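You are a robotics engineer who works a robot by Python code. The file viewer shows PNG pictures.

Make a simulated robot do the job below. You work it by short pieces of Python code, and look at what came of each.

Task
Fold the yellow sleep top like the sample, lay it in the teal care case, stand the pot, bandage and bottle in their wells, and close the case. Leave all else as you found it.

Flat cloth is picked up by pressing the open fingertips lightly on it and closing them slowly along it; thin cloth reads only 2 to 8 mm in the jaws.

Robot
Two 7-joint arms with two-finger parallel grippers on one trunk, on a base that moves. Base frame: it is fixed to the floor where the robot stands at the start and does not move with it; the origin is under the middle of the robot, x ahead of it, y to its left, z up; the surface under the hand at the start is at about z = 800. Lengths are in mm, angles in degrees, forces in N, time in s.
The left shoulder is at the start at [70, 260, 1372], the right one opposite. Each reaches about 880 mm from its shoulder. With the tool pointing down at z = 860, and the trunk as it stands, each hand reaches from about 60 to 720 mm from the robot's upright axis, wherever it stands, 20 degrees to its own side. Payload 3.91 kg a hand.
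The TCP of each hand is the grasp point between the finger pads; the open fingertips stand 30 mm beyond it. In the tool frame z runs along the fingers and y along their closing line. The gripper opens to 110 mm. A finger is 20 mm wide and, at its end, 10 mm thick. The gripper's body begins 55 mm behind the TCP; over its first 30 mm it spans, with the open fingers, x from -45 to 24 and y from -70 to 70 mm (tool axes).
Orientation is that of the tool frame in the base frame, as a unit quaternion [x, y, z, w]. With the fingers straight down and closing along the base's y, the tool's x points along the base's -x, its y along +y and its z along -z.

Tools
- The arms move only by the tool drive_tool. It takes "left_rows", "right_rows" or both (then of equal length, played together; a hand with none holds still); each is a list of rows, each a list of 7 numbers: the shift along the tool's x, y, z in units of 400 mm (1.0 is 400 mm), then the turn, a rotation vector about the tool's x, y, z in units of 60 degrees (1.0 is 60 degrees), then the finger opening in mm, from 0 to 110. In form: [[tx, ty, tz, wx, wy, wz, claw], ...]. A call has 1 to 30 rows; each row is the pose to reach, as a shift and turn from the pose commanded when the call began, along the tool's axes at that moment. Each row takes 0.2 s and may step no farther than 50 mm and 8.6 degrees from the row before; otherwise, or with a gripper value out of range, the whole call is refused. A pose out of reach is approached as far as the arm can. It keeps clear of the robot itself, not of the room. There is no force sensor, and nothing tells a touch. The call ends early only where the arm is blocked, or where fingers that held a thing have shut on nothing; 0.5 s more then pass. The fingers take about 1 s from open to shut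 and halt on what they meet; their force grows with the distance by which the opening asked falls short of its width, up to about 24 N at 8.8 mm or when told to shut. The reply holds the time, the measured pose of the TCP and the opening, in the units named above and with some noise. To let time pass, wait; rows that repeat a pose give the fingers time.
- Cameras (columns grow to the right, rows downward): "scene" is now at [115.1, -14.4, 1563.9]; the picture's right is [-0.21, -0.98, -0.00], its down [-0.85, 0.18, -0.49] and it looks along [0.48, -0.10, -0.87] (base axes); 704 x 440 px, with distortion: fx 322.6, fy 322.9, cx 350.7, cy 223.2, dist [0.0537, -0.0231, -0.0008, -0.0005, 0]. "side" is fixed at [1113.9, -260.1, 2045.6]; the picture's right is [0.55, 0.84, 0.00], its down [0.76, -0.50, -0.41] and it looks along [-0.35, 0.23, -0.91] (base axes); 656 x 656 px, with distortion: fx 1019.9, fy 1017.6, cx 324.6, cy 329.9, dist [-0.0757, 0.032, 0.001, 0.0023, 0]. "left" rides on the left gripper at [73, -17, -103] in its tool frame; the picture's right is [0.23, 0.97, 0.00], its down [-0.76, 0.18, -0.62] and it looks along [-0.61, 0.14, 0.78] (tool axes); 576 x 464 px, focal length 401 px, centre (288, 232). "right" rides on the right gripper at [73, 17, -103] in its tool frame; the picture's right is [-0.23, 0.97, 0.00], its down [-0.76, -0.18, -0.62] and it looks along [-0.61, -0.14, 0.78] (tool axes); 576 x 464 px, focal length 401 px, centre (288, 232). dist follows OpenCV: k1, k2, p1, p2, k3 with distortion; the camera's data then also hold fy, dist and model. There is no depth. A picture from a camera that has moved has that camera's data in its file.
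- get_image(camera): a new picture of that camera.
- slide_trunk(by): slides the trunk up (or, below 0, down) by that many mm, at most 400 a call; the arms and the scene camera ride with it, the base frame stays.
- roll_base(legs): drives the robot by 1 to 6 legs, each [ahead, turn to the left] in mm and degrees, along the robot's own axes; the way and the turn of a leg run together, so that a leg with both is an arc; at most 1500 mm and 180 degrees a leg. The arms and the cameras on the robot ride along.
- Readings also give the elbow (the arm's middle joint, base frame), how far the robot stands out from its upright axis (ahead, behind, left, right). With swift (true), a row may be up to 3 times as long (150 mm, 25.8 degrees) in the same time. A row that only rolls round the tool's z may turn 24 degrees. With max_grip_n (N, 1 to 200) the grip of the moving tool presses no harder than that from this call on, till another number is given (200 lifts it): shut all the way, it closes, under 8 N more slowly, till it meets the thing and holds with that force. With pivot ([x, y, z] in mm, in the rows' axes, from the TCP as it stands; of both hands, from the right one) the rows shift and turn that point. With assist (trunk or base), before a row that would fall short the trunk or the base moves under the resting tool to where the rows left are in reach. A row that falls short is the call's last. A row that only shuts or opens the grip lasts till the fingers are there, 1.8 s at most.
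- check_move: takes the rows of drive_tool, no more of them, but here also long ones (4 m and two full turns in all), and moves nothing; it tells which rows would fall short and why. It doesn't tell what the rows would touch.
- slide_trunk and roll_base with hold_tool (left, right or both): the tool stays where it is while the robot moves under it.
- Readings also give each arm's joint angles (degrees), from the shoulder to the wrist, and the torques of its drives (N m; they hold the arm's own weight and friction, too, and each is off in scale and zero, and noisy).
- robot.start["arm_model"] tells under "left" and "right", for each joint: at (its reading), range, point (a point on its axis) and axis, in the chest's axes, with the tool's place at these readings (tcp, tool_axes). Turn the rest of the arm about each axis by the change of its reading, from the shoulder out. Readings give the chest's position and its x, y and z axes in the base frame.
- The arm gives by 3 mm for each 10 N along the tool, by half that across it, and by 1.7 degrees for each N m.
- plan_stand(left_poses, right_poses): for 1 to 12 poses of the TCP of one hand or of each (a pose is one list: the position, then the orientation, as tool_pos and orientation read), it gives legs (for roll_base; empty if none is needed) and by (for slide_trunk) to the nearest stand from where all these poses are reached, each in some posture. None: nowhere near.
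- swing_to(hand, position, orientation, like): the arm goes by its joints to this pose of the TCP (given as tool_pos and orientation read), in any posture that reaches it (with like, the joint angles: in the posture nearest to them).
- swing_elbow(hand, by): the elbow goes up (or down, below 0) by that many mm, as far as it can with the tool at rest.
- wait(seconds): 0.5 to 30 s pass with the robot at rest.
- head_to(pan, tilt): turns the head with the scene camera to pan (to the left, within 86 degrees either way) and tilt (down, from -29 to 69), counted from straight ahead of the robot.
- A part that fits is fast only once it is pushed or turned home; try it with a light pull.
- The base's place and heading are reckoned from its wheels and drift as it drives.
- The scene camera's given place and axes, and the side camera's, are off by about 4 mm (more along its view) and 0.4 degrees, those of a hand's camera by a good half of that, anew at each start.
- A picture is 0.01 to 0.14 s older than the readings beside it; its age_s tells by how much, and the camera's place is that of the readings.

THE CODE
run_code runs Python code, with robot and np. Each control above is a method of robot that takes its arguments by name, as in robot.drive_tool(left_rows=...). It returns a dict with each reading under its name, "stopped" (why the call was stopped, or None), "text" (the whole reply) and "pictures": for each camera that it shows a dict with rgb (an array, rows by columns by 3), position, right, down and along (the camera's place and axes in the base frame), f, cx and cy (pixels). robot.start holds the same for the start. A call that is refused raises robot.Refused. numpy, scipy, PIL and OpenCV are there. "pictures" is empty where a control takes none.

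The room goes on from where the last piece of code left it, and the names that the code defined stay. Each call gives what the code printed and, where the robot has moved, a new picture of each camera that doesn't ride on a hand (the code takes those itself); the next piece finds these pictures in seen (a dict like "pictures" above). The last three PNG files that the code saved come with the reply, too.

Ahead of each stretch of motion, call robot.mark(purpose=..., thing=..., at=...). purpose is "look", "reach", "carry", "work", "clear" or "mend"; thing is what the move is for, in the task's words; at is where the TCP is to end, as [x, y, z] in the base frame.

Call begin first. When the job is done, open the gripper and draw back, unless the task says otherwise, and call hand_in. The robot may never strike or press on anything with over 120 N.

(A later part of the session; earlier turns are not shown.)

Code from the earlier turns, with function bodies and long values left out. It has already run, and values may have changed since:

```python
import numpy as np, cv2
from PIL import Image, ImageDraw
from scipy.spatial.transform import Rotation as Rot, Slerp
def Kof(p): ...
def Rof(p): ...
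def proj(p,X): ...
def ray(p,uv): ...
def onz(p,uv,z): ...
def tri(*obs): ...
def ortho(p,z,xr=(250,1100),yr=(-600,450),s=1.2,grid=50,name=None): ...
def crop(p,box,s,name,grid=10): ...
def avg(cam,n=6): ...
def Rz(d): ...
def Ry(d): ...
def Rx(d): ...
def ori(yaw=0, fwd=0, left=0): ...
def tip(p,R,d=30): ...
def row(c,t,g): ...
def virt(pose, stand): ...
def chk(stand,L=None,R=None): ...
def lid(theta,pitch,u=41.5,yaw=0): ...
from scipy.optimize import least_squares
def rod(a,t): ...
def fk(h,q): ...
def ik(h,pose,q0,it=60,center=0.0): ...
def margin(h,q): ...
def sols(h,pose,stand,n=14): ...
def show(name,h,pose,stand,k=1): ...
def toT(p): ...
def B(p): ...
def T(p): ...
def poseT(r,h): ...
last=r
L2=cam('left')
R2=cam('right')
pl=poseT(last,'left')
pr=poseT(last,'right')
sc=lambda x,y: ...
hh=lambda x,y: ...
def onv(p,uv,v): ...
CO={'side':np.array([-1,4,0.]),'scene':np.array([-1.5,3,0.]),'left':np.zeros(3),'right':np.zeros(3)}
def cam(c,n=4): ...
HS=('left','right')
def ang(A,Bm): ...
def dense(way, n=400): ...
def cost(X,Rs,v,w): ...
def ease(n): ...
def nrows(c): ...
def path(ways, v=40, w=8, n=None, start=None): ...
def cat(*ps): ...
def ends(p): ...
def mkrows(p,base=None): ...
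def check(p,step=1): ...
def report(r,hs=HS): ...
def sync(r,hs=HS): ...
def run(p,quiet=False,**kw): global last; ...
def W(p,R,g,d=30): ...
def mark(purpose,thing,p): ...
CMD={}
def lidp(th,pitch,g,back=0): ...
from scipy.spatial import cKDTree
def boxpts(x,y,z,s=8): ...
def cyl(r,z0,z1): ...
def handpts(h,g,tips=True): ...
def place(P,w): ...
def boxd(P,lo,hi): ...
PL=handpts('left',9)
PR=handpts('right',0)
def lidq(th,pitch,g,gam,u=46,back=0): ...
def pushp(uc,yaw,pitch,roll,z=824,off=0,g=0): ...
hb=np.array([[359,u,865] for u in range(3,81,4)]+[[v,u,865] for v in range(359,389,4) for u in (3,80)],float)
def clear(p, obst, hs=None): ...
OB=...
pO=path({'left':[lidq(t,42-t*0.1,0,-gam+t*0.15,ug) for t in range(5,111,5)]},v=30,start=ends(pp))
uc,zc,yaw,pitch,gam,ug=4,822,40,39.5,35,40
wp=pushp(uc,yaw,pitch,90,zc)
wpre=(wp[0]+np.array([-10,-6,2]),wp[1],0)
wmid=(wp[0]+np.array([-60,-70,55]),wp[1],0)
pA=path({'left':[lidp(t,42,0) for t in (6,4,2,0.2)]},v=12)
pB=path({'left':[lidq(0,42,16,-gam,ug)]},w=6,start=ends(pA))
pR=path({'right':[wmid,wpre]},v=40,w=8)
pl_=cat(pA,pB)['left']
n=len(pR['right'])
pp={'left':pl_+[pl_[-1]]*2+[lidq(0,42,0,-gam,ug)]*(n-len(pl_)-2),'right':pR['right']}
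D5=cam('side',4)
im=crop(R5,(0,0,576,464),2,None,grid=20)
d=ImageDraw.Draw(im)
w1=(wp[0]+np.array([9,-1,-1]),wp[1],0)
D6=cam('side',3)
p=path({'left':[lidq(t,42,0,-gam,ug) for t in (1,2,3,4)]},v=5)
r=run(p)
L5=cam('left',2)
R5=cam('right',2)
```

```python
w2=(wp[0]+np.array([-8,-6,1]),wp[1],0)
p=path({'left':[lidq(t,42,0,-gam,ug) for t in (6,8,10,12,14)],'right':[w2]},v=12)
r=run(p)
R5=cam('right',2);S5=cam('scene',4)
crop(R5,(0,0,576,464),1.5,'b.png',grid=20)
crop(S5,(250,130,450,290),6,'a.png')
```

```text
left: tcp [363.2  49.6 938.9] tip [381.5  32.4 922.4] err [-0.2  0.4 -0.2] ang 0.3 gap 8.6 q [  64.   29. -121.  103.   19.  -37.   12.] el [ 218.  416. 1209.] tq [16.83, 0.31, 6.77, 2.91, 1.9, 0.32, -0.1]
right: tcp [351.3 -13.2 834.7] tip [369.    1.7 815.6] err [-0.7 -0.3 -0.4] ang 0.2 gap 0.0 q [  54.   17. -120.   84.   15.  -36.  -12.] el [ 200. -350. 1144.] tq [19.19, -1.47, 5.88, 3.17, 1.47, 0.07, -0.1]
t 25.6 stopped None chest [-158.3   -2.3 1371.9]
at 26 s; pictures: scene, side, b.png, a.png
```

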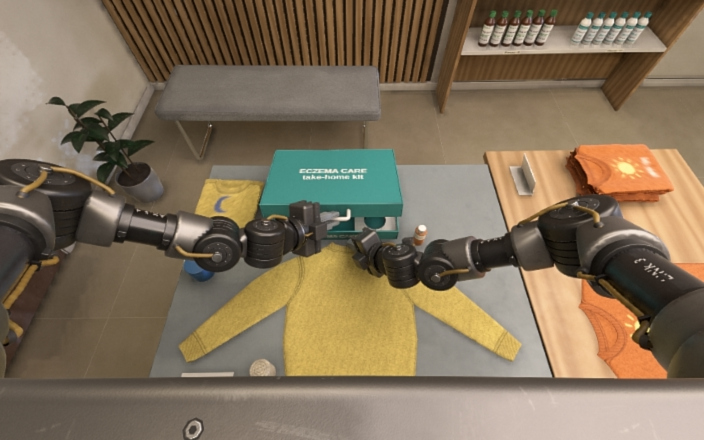

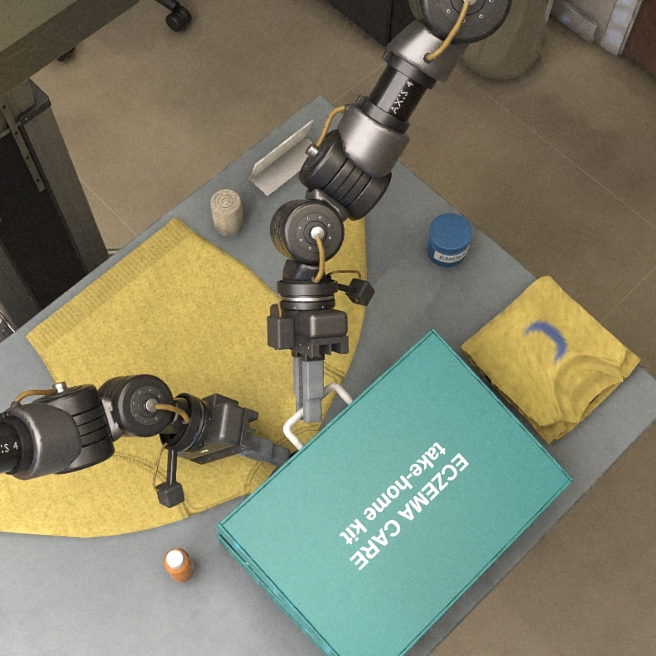

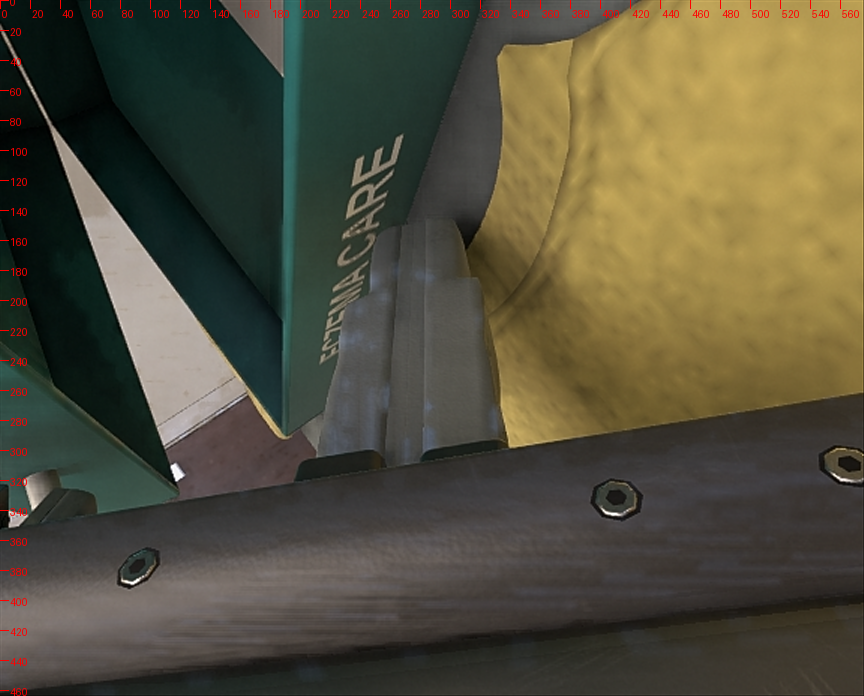

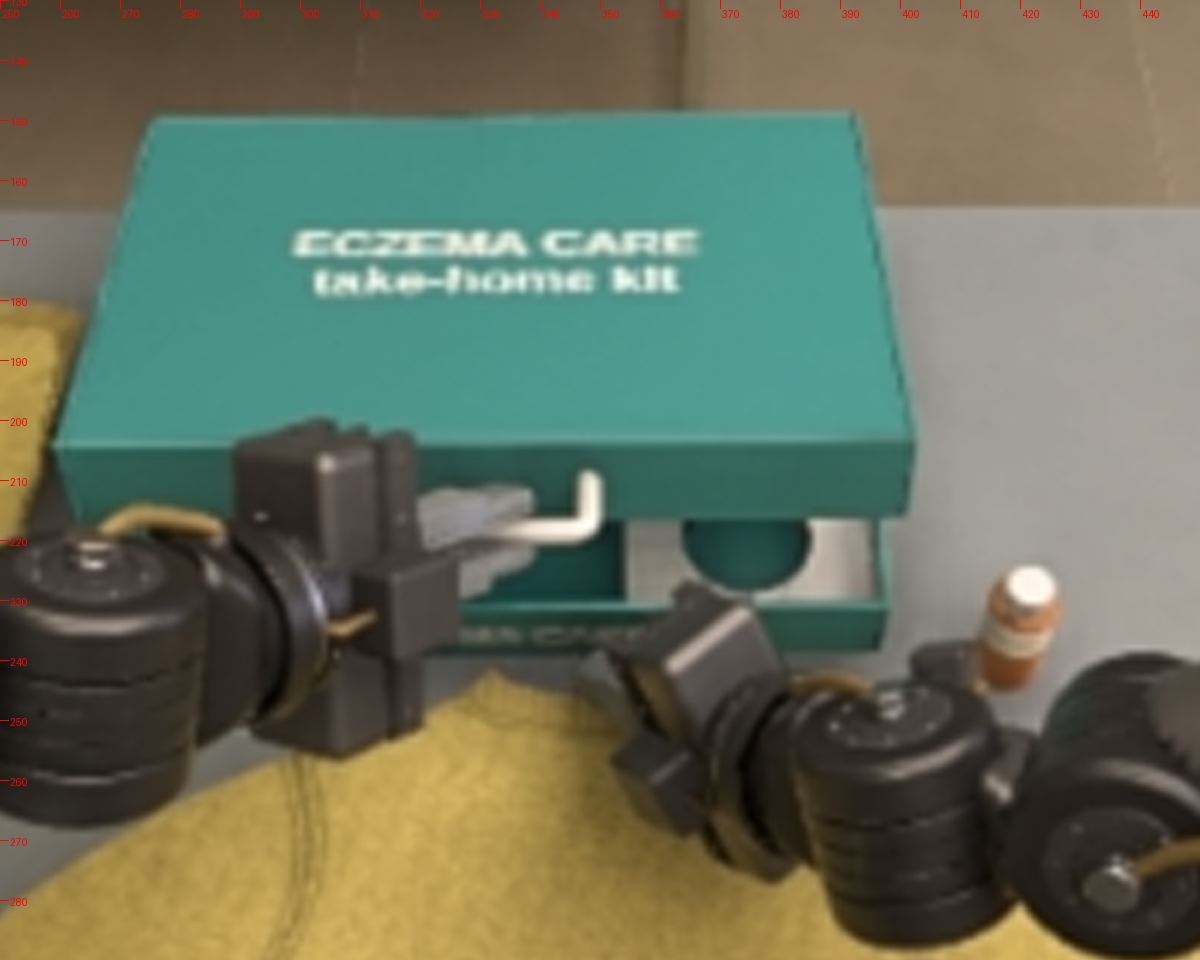

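```python
ax=np.array([-0.637,-0.77,0]); cuffR=np.array([100,-368.4,800.])-24*ax
cuffL=cuffR*[1,-1,1]+[0,1,0]
def lo(t,g=0,back=0): return lidq(t,42-(t-14)*0.12,g,-gam+(t-14)*0.1,ug,back)
c=CMD['right']
pp=path({'left':[lo(t) for t in range(18,95,4)],'right':[(c[0]+[-45,-55,45],c[1],8),W((190,-280,890),ori(138,15,12),30),W(cuffR+[0,0,40],ori(140.4),32)]},v=30,w=8)
clear(pp,{k:v for k,v in OB.items() if k!='case'}); check(pp)
mark('work','lid of the teal care case (open)',lo(94)[0])
r=run(pp,max_grip_n=6)
S6=cam('scene',4);D6=cam('side',4)
crop(S6,(230,80,450,290),5,'a.png')
crop(D6,(180,250,656,656),2.5,'b.png',grid=20)
```

```text
{'hands': (46.0, 0), 'r-table': (18.2, 0), 'r-bottle': (37.8, 0)}
17 rows, step 1 : every row is in reach
left: tcp [ 663.8   47.7 1122.4] tip [ 686.4   33.9 1108.1] err [-0.1  0.4  4.2] ang 0.3 gap 8.8 q [  84.   12. -109.   54.  -10.   -8.   29.] el [ 288.  304. 1325.] tq [19.55, -0.92, 4.48, -1.42, 0.41, 0.15, 0.3]
right: tcp [ 115.  -349.4  870.4] tip [ 115.1 -349.4  840.4] err [-0.2  0.5  0.4] ang 0.2 gap 32.0 q [  66.   55. -122.  123.  -49.  -38.    7.] el [ 118. -560. 1260.] tq [14.24, 3.54, 3.56, 3.5, -0.08, 0.09, -0.14]
t 30.3 stopped None chest [-159.3   -2.6 1371.6]
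at 30 s; pictures: scene, side, a.png, b.png
```

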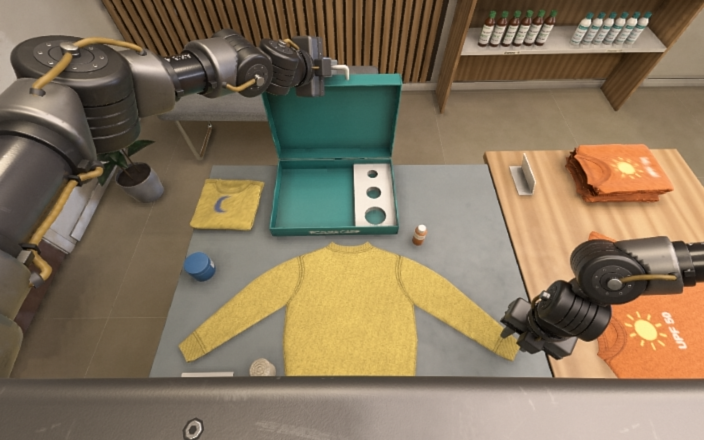

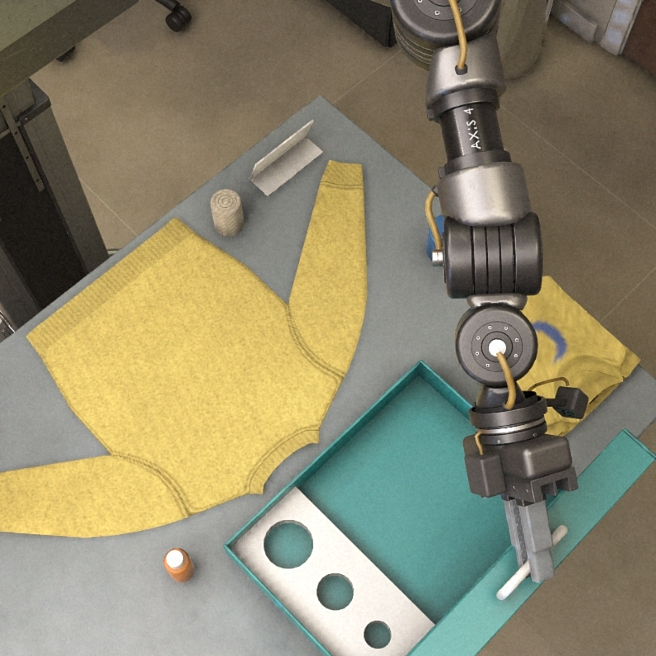

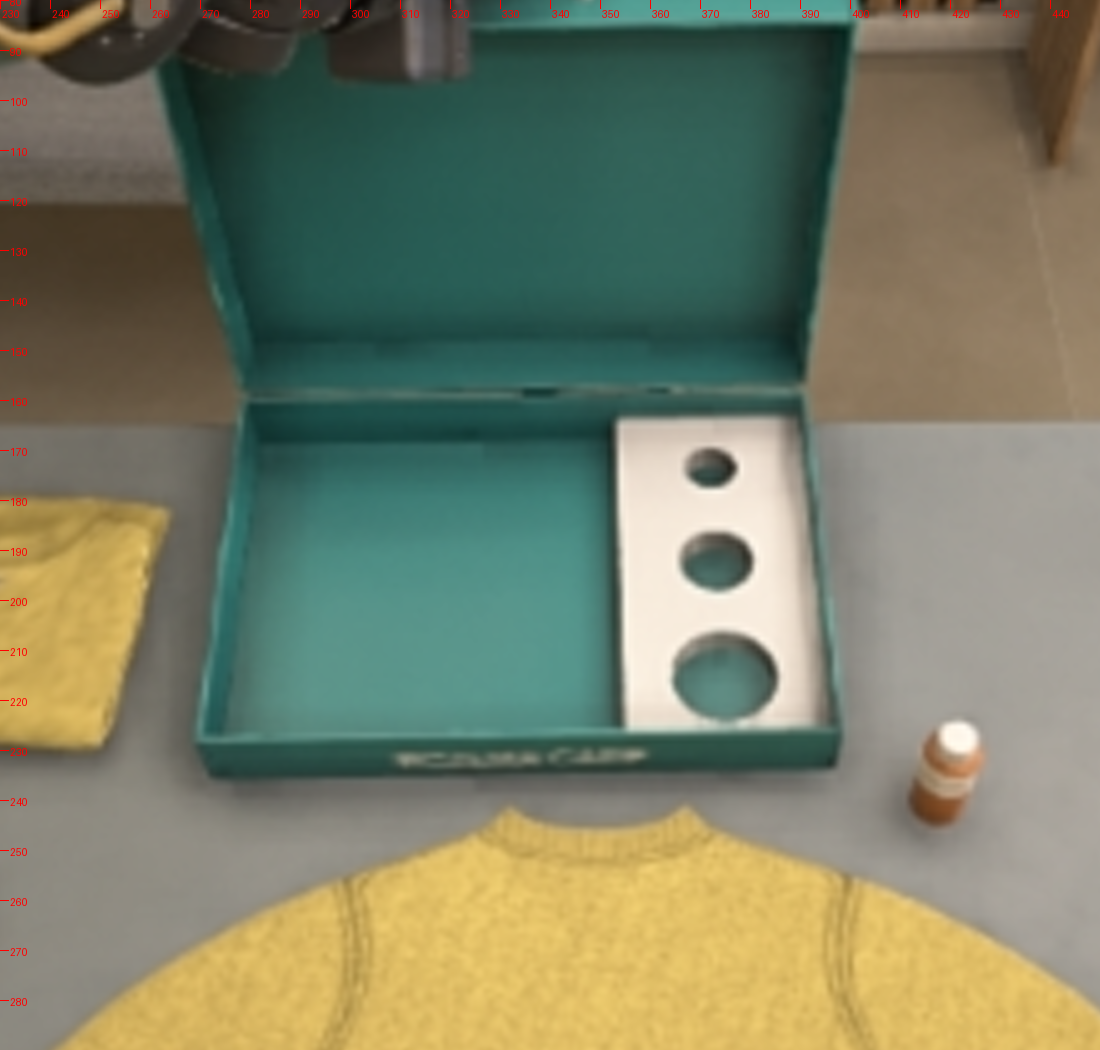

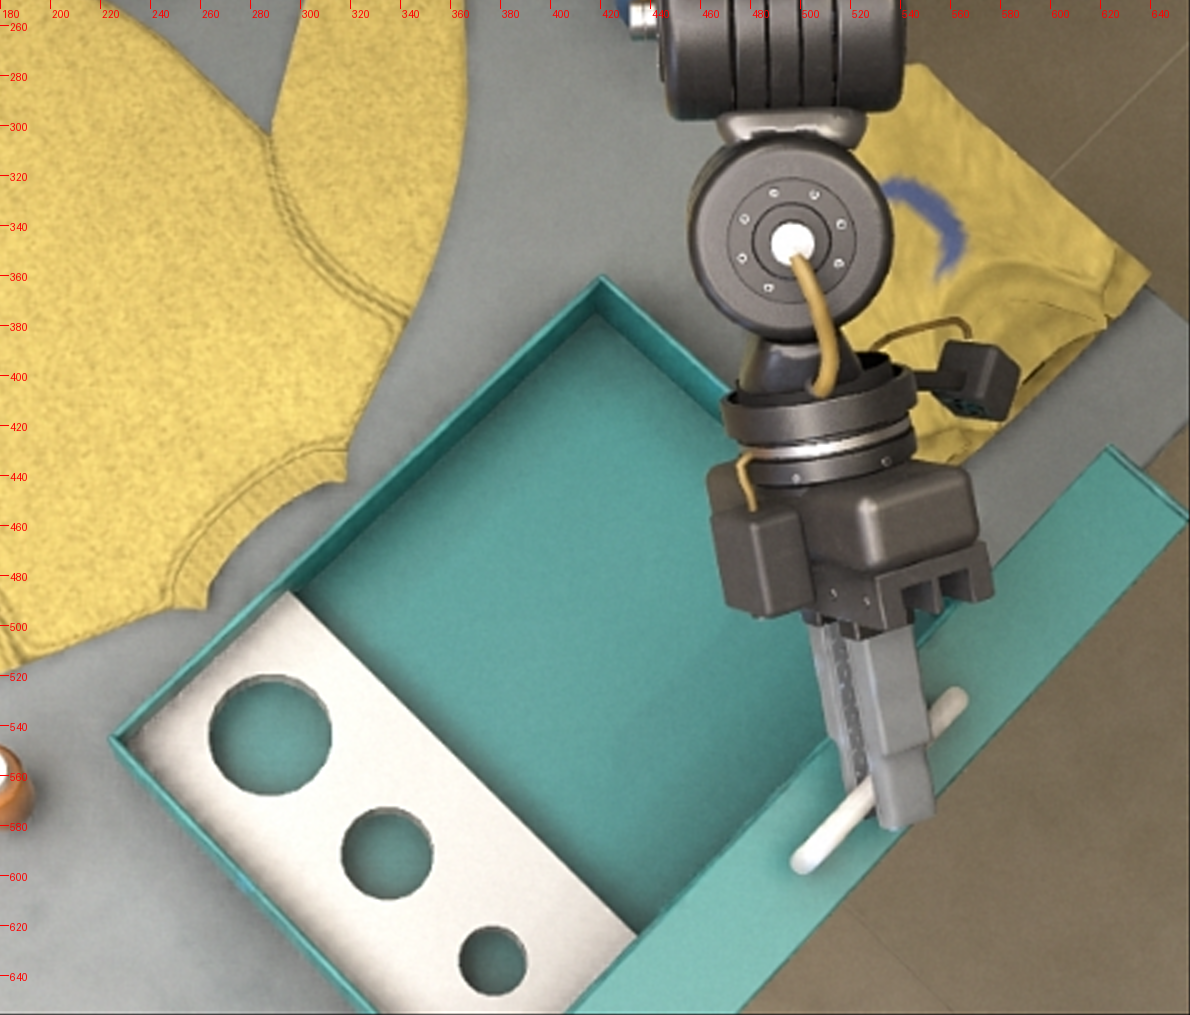

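```python
s6=lambda x,y:(230+x/5,80+y/5); d6=lambda x,y:(180+x/2.5,250+y/2.5)
for k,a,b in (('FL rim',(197,740),(601,276)),('FR rim',(843,730),(108,739)),('well1',(725,677),(270,735)),('well2',(717,561),(387,853)),('well3',(711,467),(493,961)),('foam BL',(616,418),(637,935)),('collar L',(509,806),(346,482)),('collar R',(686,805),(207,609))):
    print(k,tri((S6,s6(*a)),(D6,d6(*b))))
print('BR rim',onz(S6,s6(808,394),840),'BL',onz(S6,s6(240,401),840))
crop(S6,(280,45,420,125),8,'a.png')
print('handle R',tri((S6,(347.5,67.5)),(D6,d6(803,862))))
L6=cam('left',2);crop(L6,(0,0,576,464),1.5,'b.png',grid=20)
R6=cam('right',2);crop(R6,(0,0,576,464),2,'c.png',grid=20)
```

```text
FL rim (array([401.5, 209.6, 840.6]), array([0., 0.]))
FR rim (array([ 405.5, -131.1,  839.7]), array([0.5, 0.5]))
well1 (array([453.4, -71.8, 819.1]), array([0., 0.]))
well2 (array([533.4, -70.7, 820.3]), array([0.2, 0.2]))
well3 (array([603.7, -70.1, 821.3]), array([0.2, 0.2]))
foam BL (array([642.2, -13.3, 822.7]), array([0.2, 0.2]))
collar L (array([381.9,  47.4, 802.3]), array([0., 0.]))
collar R (array([381.9, -48.6, 801.8]), array([0.3, 0.3]))
BR rim [ 644.5 -129.8  840. ] BL [640.9 213.5 840. ]
handle R (array([ 675.7,   -0.4, 1111.5]), array([1.9, 1.9]))
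at 30 s; pictures: a.png, b.png, c.png
```

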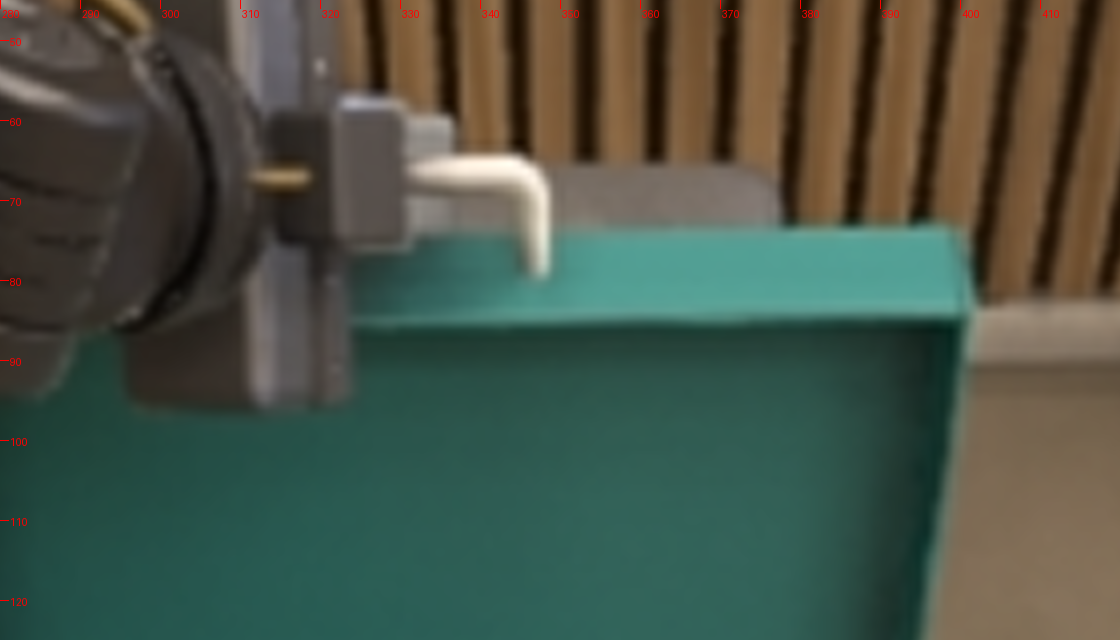

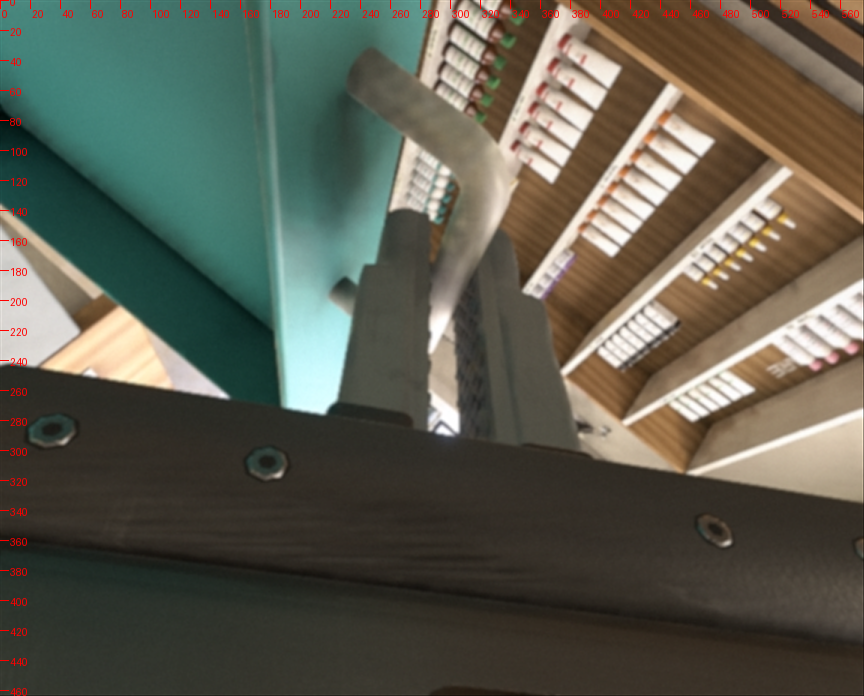

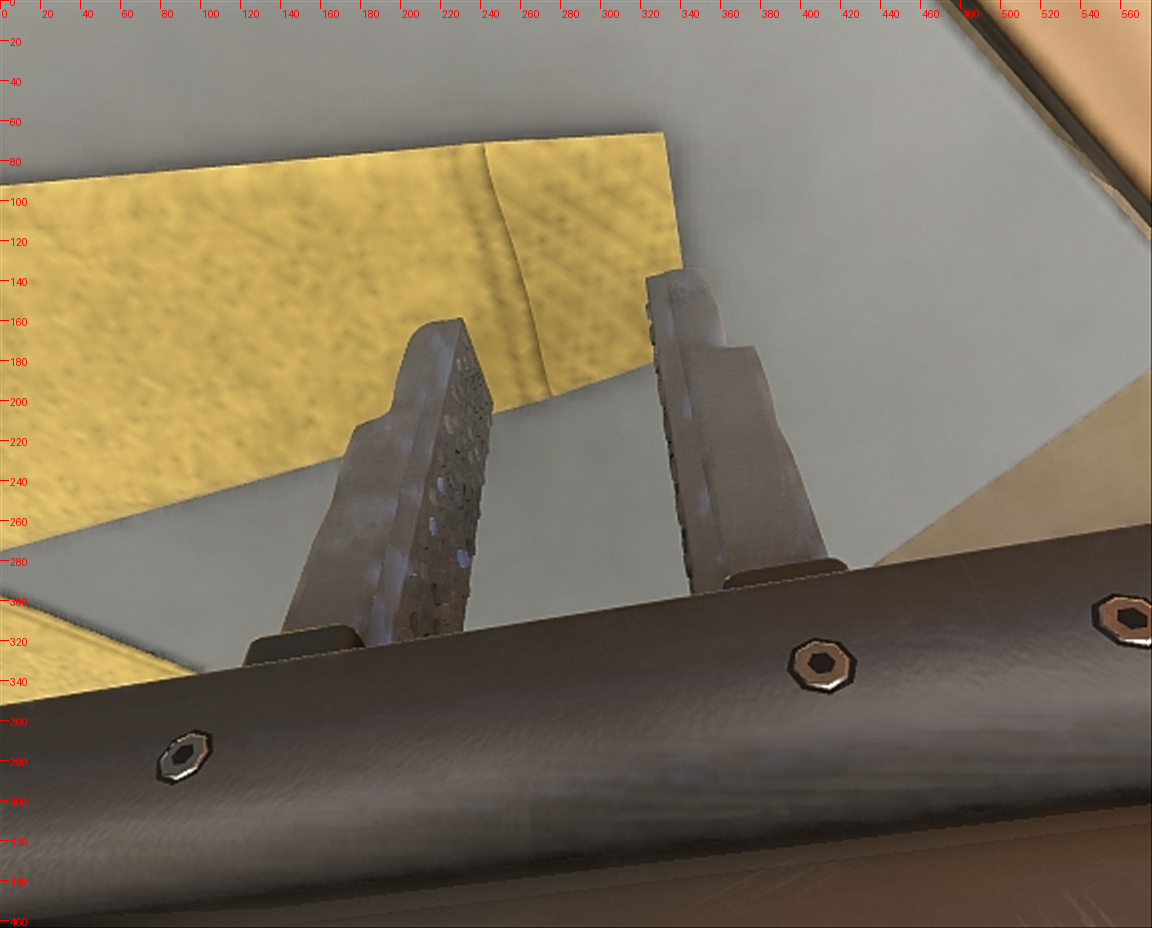

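```python
bar=poseT(last,'left'); bar=bar[0]+bar[1][:,2]*16; print(bar)
H2=np.array([648.5,40,841.]); rv=bar-H2; rv[1]=0; print(np.linalg.norm(rv),np.degrees(np.arctan2(rv[0],rv[2])))
def lq(dth,pitch,gm,g,back=0,dr=0):
    return W(H2+Ry(dth)@(rv*(1+dr/277)),ori(-90,90-pitch)@Ry(-gm),g,16+back)
p=path({'left':[lq(0,34,26,13,dr=-1)]},v=3,n=3)
p=cat(p,path({'left':[lq(3,36,24,13,dr=-1),lq(6,37,22,13,dr=-1)]},v=8,start=ends(p)))
check(p)
r=run(p)
L7=cam('left',2);crop(L7,(0,0,576,464),1.5,'b.png',grid=20)
D7=cam('side',3);crop(D7,(400,400,656,656),4,'a.png',grid=20)
```

```text
[ 675.8   40.4 1114.8]
275.1604524898924 5.701952541369623
8 rows, step 1 : every row is in reach
left: tcp [ 692.3   46.  1117.8] tip [ 714.5   34.7 1101.1] err [ 0.  -0.  -0.6] ang 0.1 gap 13.0 q [  84.    3. -109.   37.  -19.   -2.   31.] el [ 290.  247. 1324.] tq [24.75, -0.96, 5.07, -2.65, 1.78, -0.42, 0.17]
t 32.4 stopped None chest [-158.2   -2.7 1371.6]
at 32 s; pictures: scene, side, b.png, a.png
```

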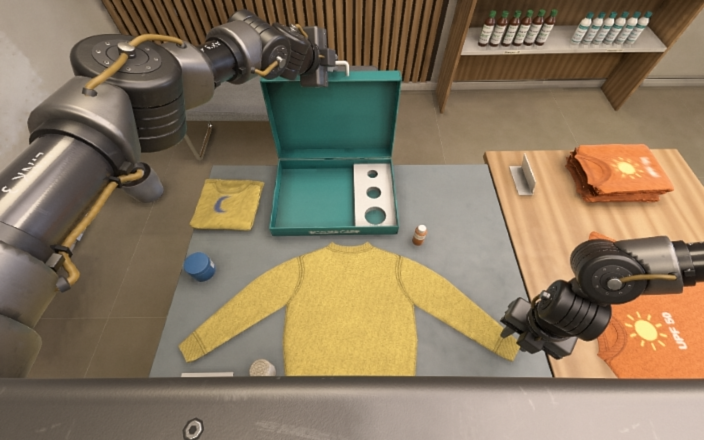

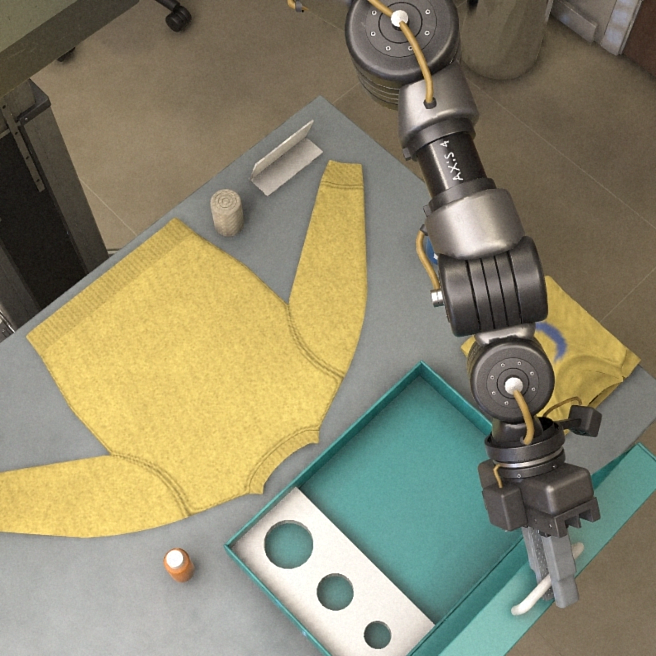

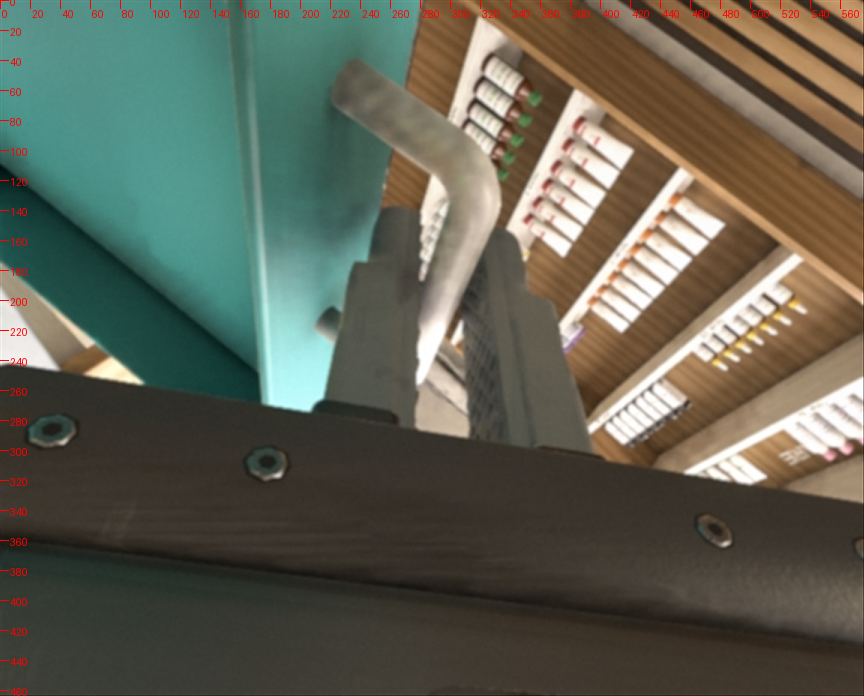

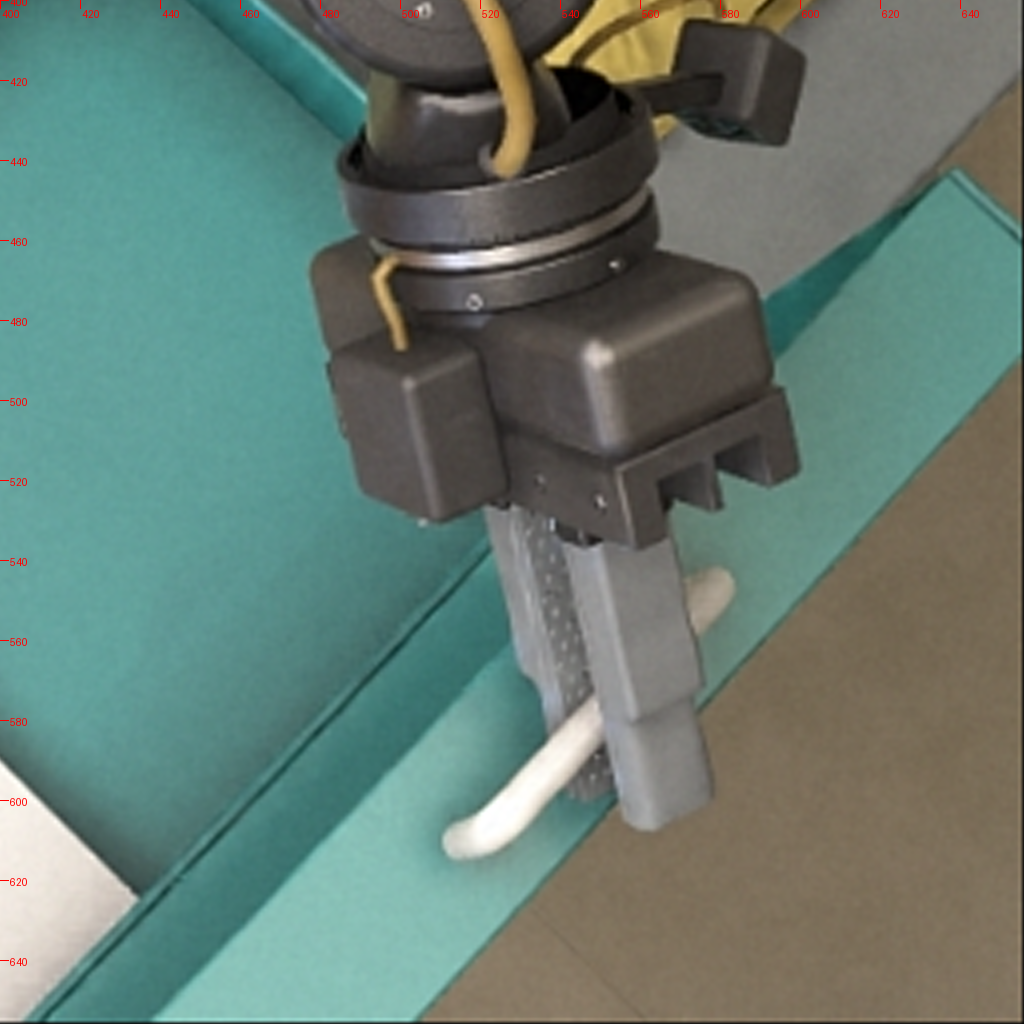

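```python
# hand camera calibration from the fingertip corners
def toolcam(p,ps):
    q=dict(p); q['position']=ps[1].T@(p['position']-ps[0])
    for k in ('right','down','along'): q[k]=ps[1].T@p[k]
    return q
CAL={}
for h,p,ps,obs in (('left',L2,pl,[(290,226),(289,322),(885,353),(842,428)]),('right',R2,pr,[(264,362),(308,440),(874,229),(874,328)])):
    q0=toolcam(p,ps); q0['position']=np.array([73,-17. if h=='left' else 17.,-103])+(q0['position']-[73,-17. if h=='left' else 17.,-103])*0
    X=np.array([(x,y,30.) for x,y in [(10,-55),(-10,-55),(10,55),(-10,55)]]); X[:,0]*=0.95
    def mk(a,q0=q0):
        q=dict(q0); q['position']=q0['position']+a[:3]; Rr=Rot.from_rotvec(np.radians(a[3:])).as_matrix()
        for k in ('right','down','along'): q[k]=Rr@q0[k]
        return q
    f=lambda a:np.r_[(proj(mk(a),X)-np.array(obs)/2).ravel()/1.0,a[:3]/2.5,a[3:]/0.22]
    s=least_squares(f,np.zeros(6)); print(h,toolcam(p,ps)['position'],s.x,s.fun[:8]); CAL[h]=s.x
def cam(c,n=4):
    p=toT(avg(c,n))
    if c in CAL:
        R=poseT(last,c)[1]; p['position']=p['position']+R@CAL[c][:3]; Rr=Rot.from_rotvec(R@np.radians(CAL[c][3:])).as_matrix()
        for k in ('right','down','along'): p[k]=Rr@p[k]
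    else: p['position']=p['position']+CO[c]
    return p
c=CMD['left']
p0={'left':[(c[0],c[1],19)]}
p1=path({'left':[(c[0]-c[1][:,2]*45,c[1],19),W((420,220,1040),ori(-125,30,-10),30),W((170,335,900),ori(-138,5,0),32),W(cuffL+[0,0,40],ori(-140.4),32)]},v=42,start=ends(p0))
pp=cat(p0,p1)
OB['case']=((401,-131,800),(648,212,841)); OB['lid']=((648,-131,841),(725,212,1084))
clear(pp,OB); check(pp)
mark('reach','left cuff of the yellow sleep top',cuffL+[0,0,30])
r=run(pp)
L8=cam('left',3);R8=cam('right',3)
def orthoT(p,z,vr,ur,s,name,grid=20): return ortho(p,z,xr=vr,yr=ur,s=s,grid=grid,name=name)
orthoT(L8,803,(40,240),(220,420),4,'a.png');orthoT(R8,803,(40,240),(-420,-220),4,'b.png')
D8=cam('side',6);orthoT(D8,803,(-40,680),(-400,440),1.5,'c.png',50)
print(cuffL,cuffR)
```

```text
left [  72.8  -17.7 -102.9] [-0.4 -2.5  1.   0.  -0.   0.1] [ 0.  -0.4  0.2  0.1 -0.3 -0.8 -0.1  1.2]
right [  72.8   16.7 -103.2] [-1.1  1.7  4.9 -0.1  0.   0.1] [ 0.2 -0.7  0.3  0.2 -0.2  0.2 -0.1  0.1]
{'hands': (502.0, 6), 'l-table': (40.0, 19), 'l-sign': (27.5, 19), 'l-lid': (0.6, 0)}
20 rows, step 1 : every row is in reach
left: tcp [114.6 351.5 869.2] tip [114.6 351.5 839.2] err [-0.7  0.6 -0.8] ang 0.1 gap 33.0 q [  66.   57. -124.  123.  -46.  -38.    4.] el [ 116.  559. 1265.] tq [10.32, 4.94, 3.22, 3.21, 0.01, -0.05, 0.18]
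t 37.1 stopped None chest [-158.3   -2.6 1371.8]
[115.3 350.9 800. ] [ 115.3 -349.9  800. ]
at 37 s; pictures: scene, side, a.png, b.png, c.png
```

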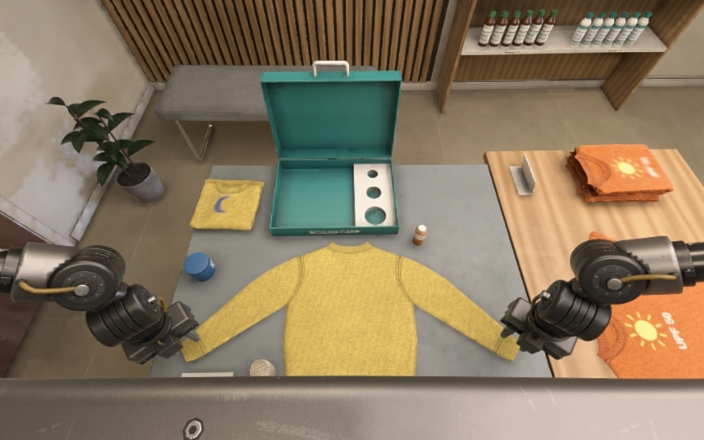

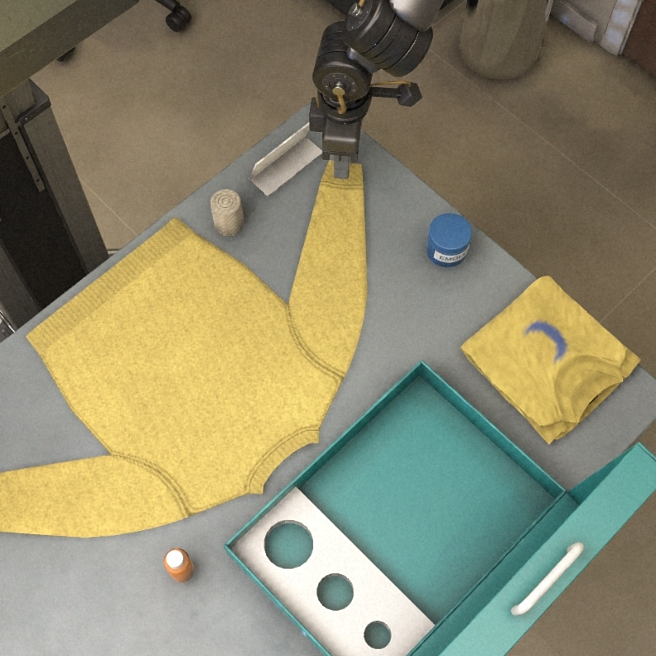

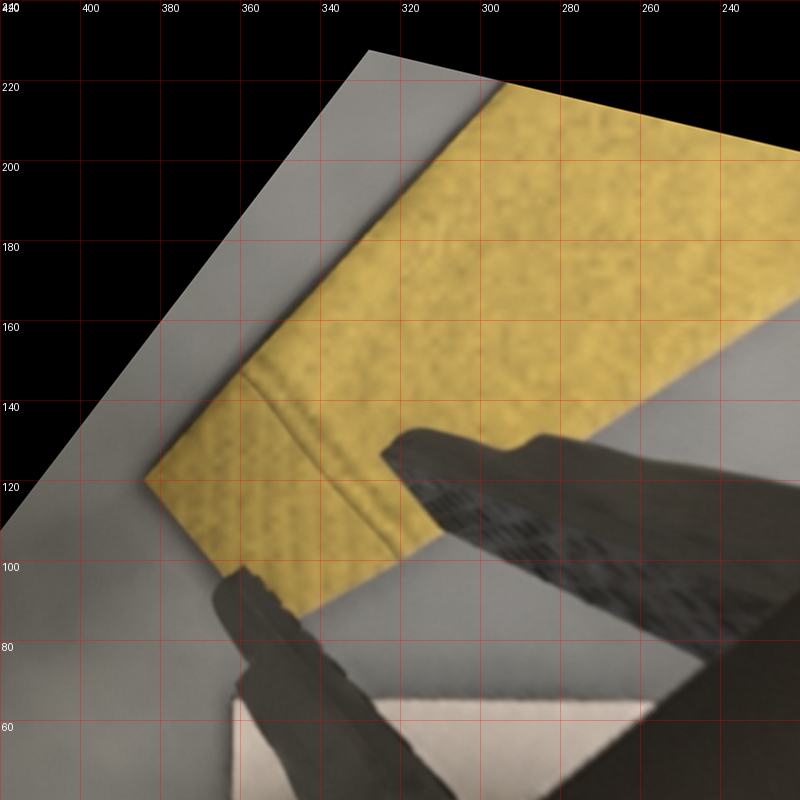

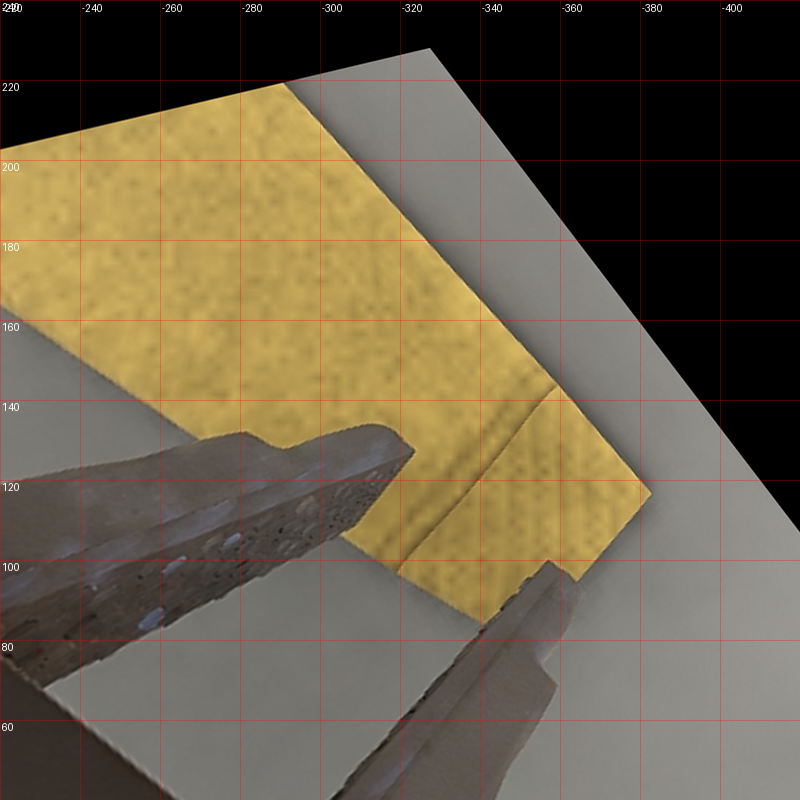

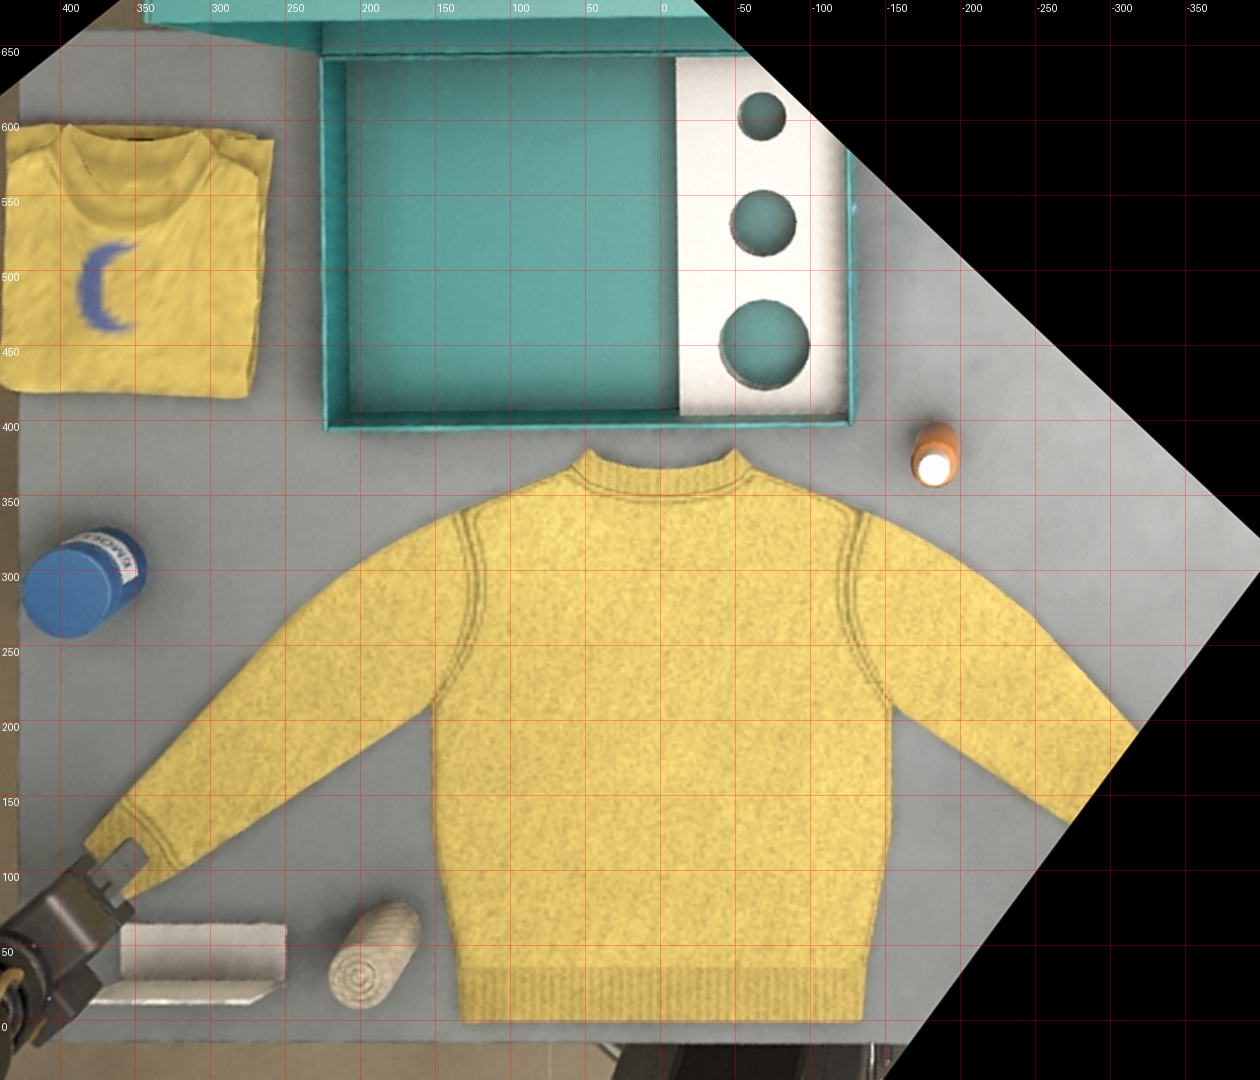

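```python
def tiltto(R,d,a):
    # lean the fingertips toward the horizontal direction d by a degrees
    d=np.array([d[0],d[1],0.]); d/=np.linalg.norm(d)
    return Rot.from_rotvec(np.cross([0,0,-1.],d)*np.radians(a)).as_matrix()@R
def sleeve(h,tilt,z0=802,zend=812,uf=154,M=None):
    s=1 if h=='left' else -1
    M=np.array([125.,s*338.]) if M is None else M
    d=abs(M[1])-uf; ue=uf-d+10; way=[]
    for f,z,dv in ((0.05,28,2),(0.17,78,10),(0.33,122,17),(0.5,140,20),(0.67,120,15),(0.83,72,6),(0.95,26,1),(1,zend-z0,0)):
        yaw=-s*(140.4+79.2*np.clip((f-0.1)/0.8,0,1))
        R=ori(yaw); out=np.array([np.sin(np.radians(-s*yaw-180))*1.0,s*np.cos(np.radians(-s*yaw-180))])
        way.append(W((M[0]+dv,s*(abs(M[1])+(ue-abs(M[1]))*f),z0+z),tiltto(R,out,tilt*np.clip((f-0.2)/0.7,0,1)),0))
    return way
for h in HS:
  for tl in (15,25,35):
    wy=sleeve(h,tl); p=path({h:wy},v=35); print(h,tl,wy[-1][1][:,2],wy[-1][0]); check(p)
mark('reach','cuffs of the yellow sleep top',cuffR+[0,0,30])
cuffL=np.array([116.5,350.5,800]); cuffR=np.array([115,-349.5,800])
p=path({'left':[W(cuffL+[0,0,8],ori(-140.4),32)],'right':[W(cuffR+[0,0,8],ori(140.4),32)]},v=14)
p=cat(p,path({'left':[W(cuffL+[0,0,1],ori(-140.4),32)],'right':[W(cuffR+[0,0,1],ori(140.4),32)]},v=3.5,start=ends(p)))
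r=run(p)
L8=cam('left',2);R8=cam('right',2)
crop(L8,(140,40,440,260),3.5,'a.png');crop(R8,(140,40,440,260),3.5,'b.png')
```

```text
left 15 [ 0.2  0.2 -1. ] [120.1 -26.  841. ]
16 rows, step 1 : left hand would fall short: row 16 (row 16: the arm would meet the robot's body; short by 7.0 mm and 0.0 degrees; another posture of the arm reaches the last pose; with assist the robot looks for a place from which the rows are in reach)
left 25 [ 0.3  0.3 -0.9] [116.9 -29.8 839.2]
16 rows, step 1 : left hand would fall short: row 13, 14, 15, 16 (row 13: joint 2, 5 at its end (1 is at the shoulder); short by 17.0 mm and 3.0 degrees; another posture of the arm reaches the last pose; with assist the robot looks for a place from which the rows are in reach)
left 35 [ 0.4  0.4 -0.8] [114.  -33.3 836.6]
16 rows, step 1 : left hand would fall short: row 12, 13, 14, 15, 16 (row 12: joint 2, 5 at its end (1 is at the shoulder); short by 28.0 mm and 6.0 degrees; no clear posture reaches the last pose from here; it does with the base -300.0 mm ahead and 0.0 to the left and the trunk moved by -150.0; it does with the tool turned by [-6.0, -11.0, -9.0] degrees about the base axes; with assist the robot looks for a place from which the rows are in reach)
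right 15 [ 0.2 -0.2 -1. ] [120.1  26.  841. ]
16 rows, step 1 : right hand would fall short: row 15, 16 (row 15: the arm would meet the robot's body; short by 17.0 mm and 1.0 degrees; another posture of the arm reaches the last pose; with assist the robot looks for a place from which the rows are in reach)
right 25 [ 0.3 -0.3 -0.9] [116.9  29.8 839.2]
16 rows, step 1 : right hand would fall short: row 13, 14, 15, 16 (row 13: joint 2, 5 at its end (1 is at the shoulder); short by 23.0 mm and 4.0 degrees; another posture of the arm reaches the last pose; with assist the robot looks for a place from which the rows are in reach)
right 35 [ 0.4 -0.4 -0.8] [114.   33.3 836.6]
16 rows, step 1 : right hand would fall short: row 12, 13, 14, 15, 16 (row 12: joint 2, 5 at its end (1 is at the shoulder); short by 34.0 mm and 8.0 degrees; no clear posture reaches the last pose from here; it does with the base -300.0 mm ahead and 0.0 to the left and the trunk moved by -150.0; it does with the tool turned by [10.0, 12.0, 0.0] degrees about the base axes; with assist the robot looks for a place from which the rows are in reach)
left: tcp [116.6 350.3 832.5] tip [116.6 350.3 802.5] err [ 0.1 -0.2  1.5] ang 0.1 gap 32.0 q [  62.   54. -125.  117.  -40.  -37.   -0.] el [ 120.  548. 1244.] tq [9.0, 5.08, 2.02, 2.21, 0.0, 0.03, 0.13]
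right: tcp [ 115.3 -349.5  832.5] tip [ 115.4 -349.5  802.5] err [0.3 0.  1.5] ang 0.2 gap 32.0 q [  61.   53. -121.  117.  -43.  -38.    1.] el [ 115. -553. 1236.] tq [13.13, 4.81, 2.86, 3.19, 0.02, 0.06, -0.1]
t 38.9 stopped None chest [-158.7   -2.7 1371.2]
at 39 s; pictures: scene, side, a.png, b.png
```

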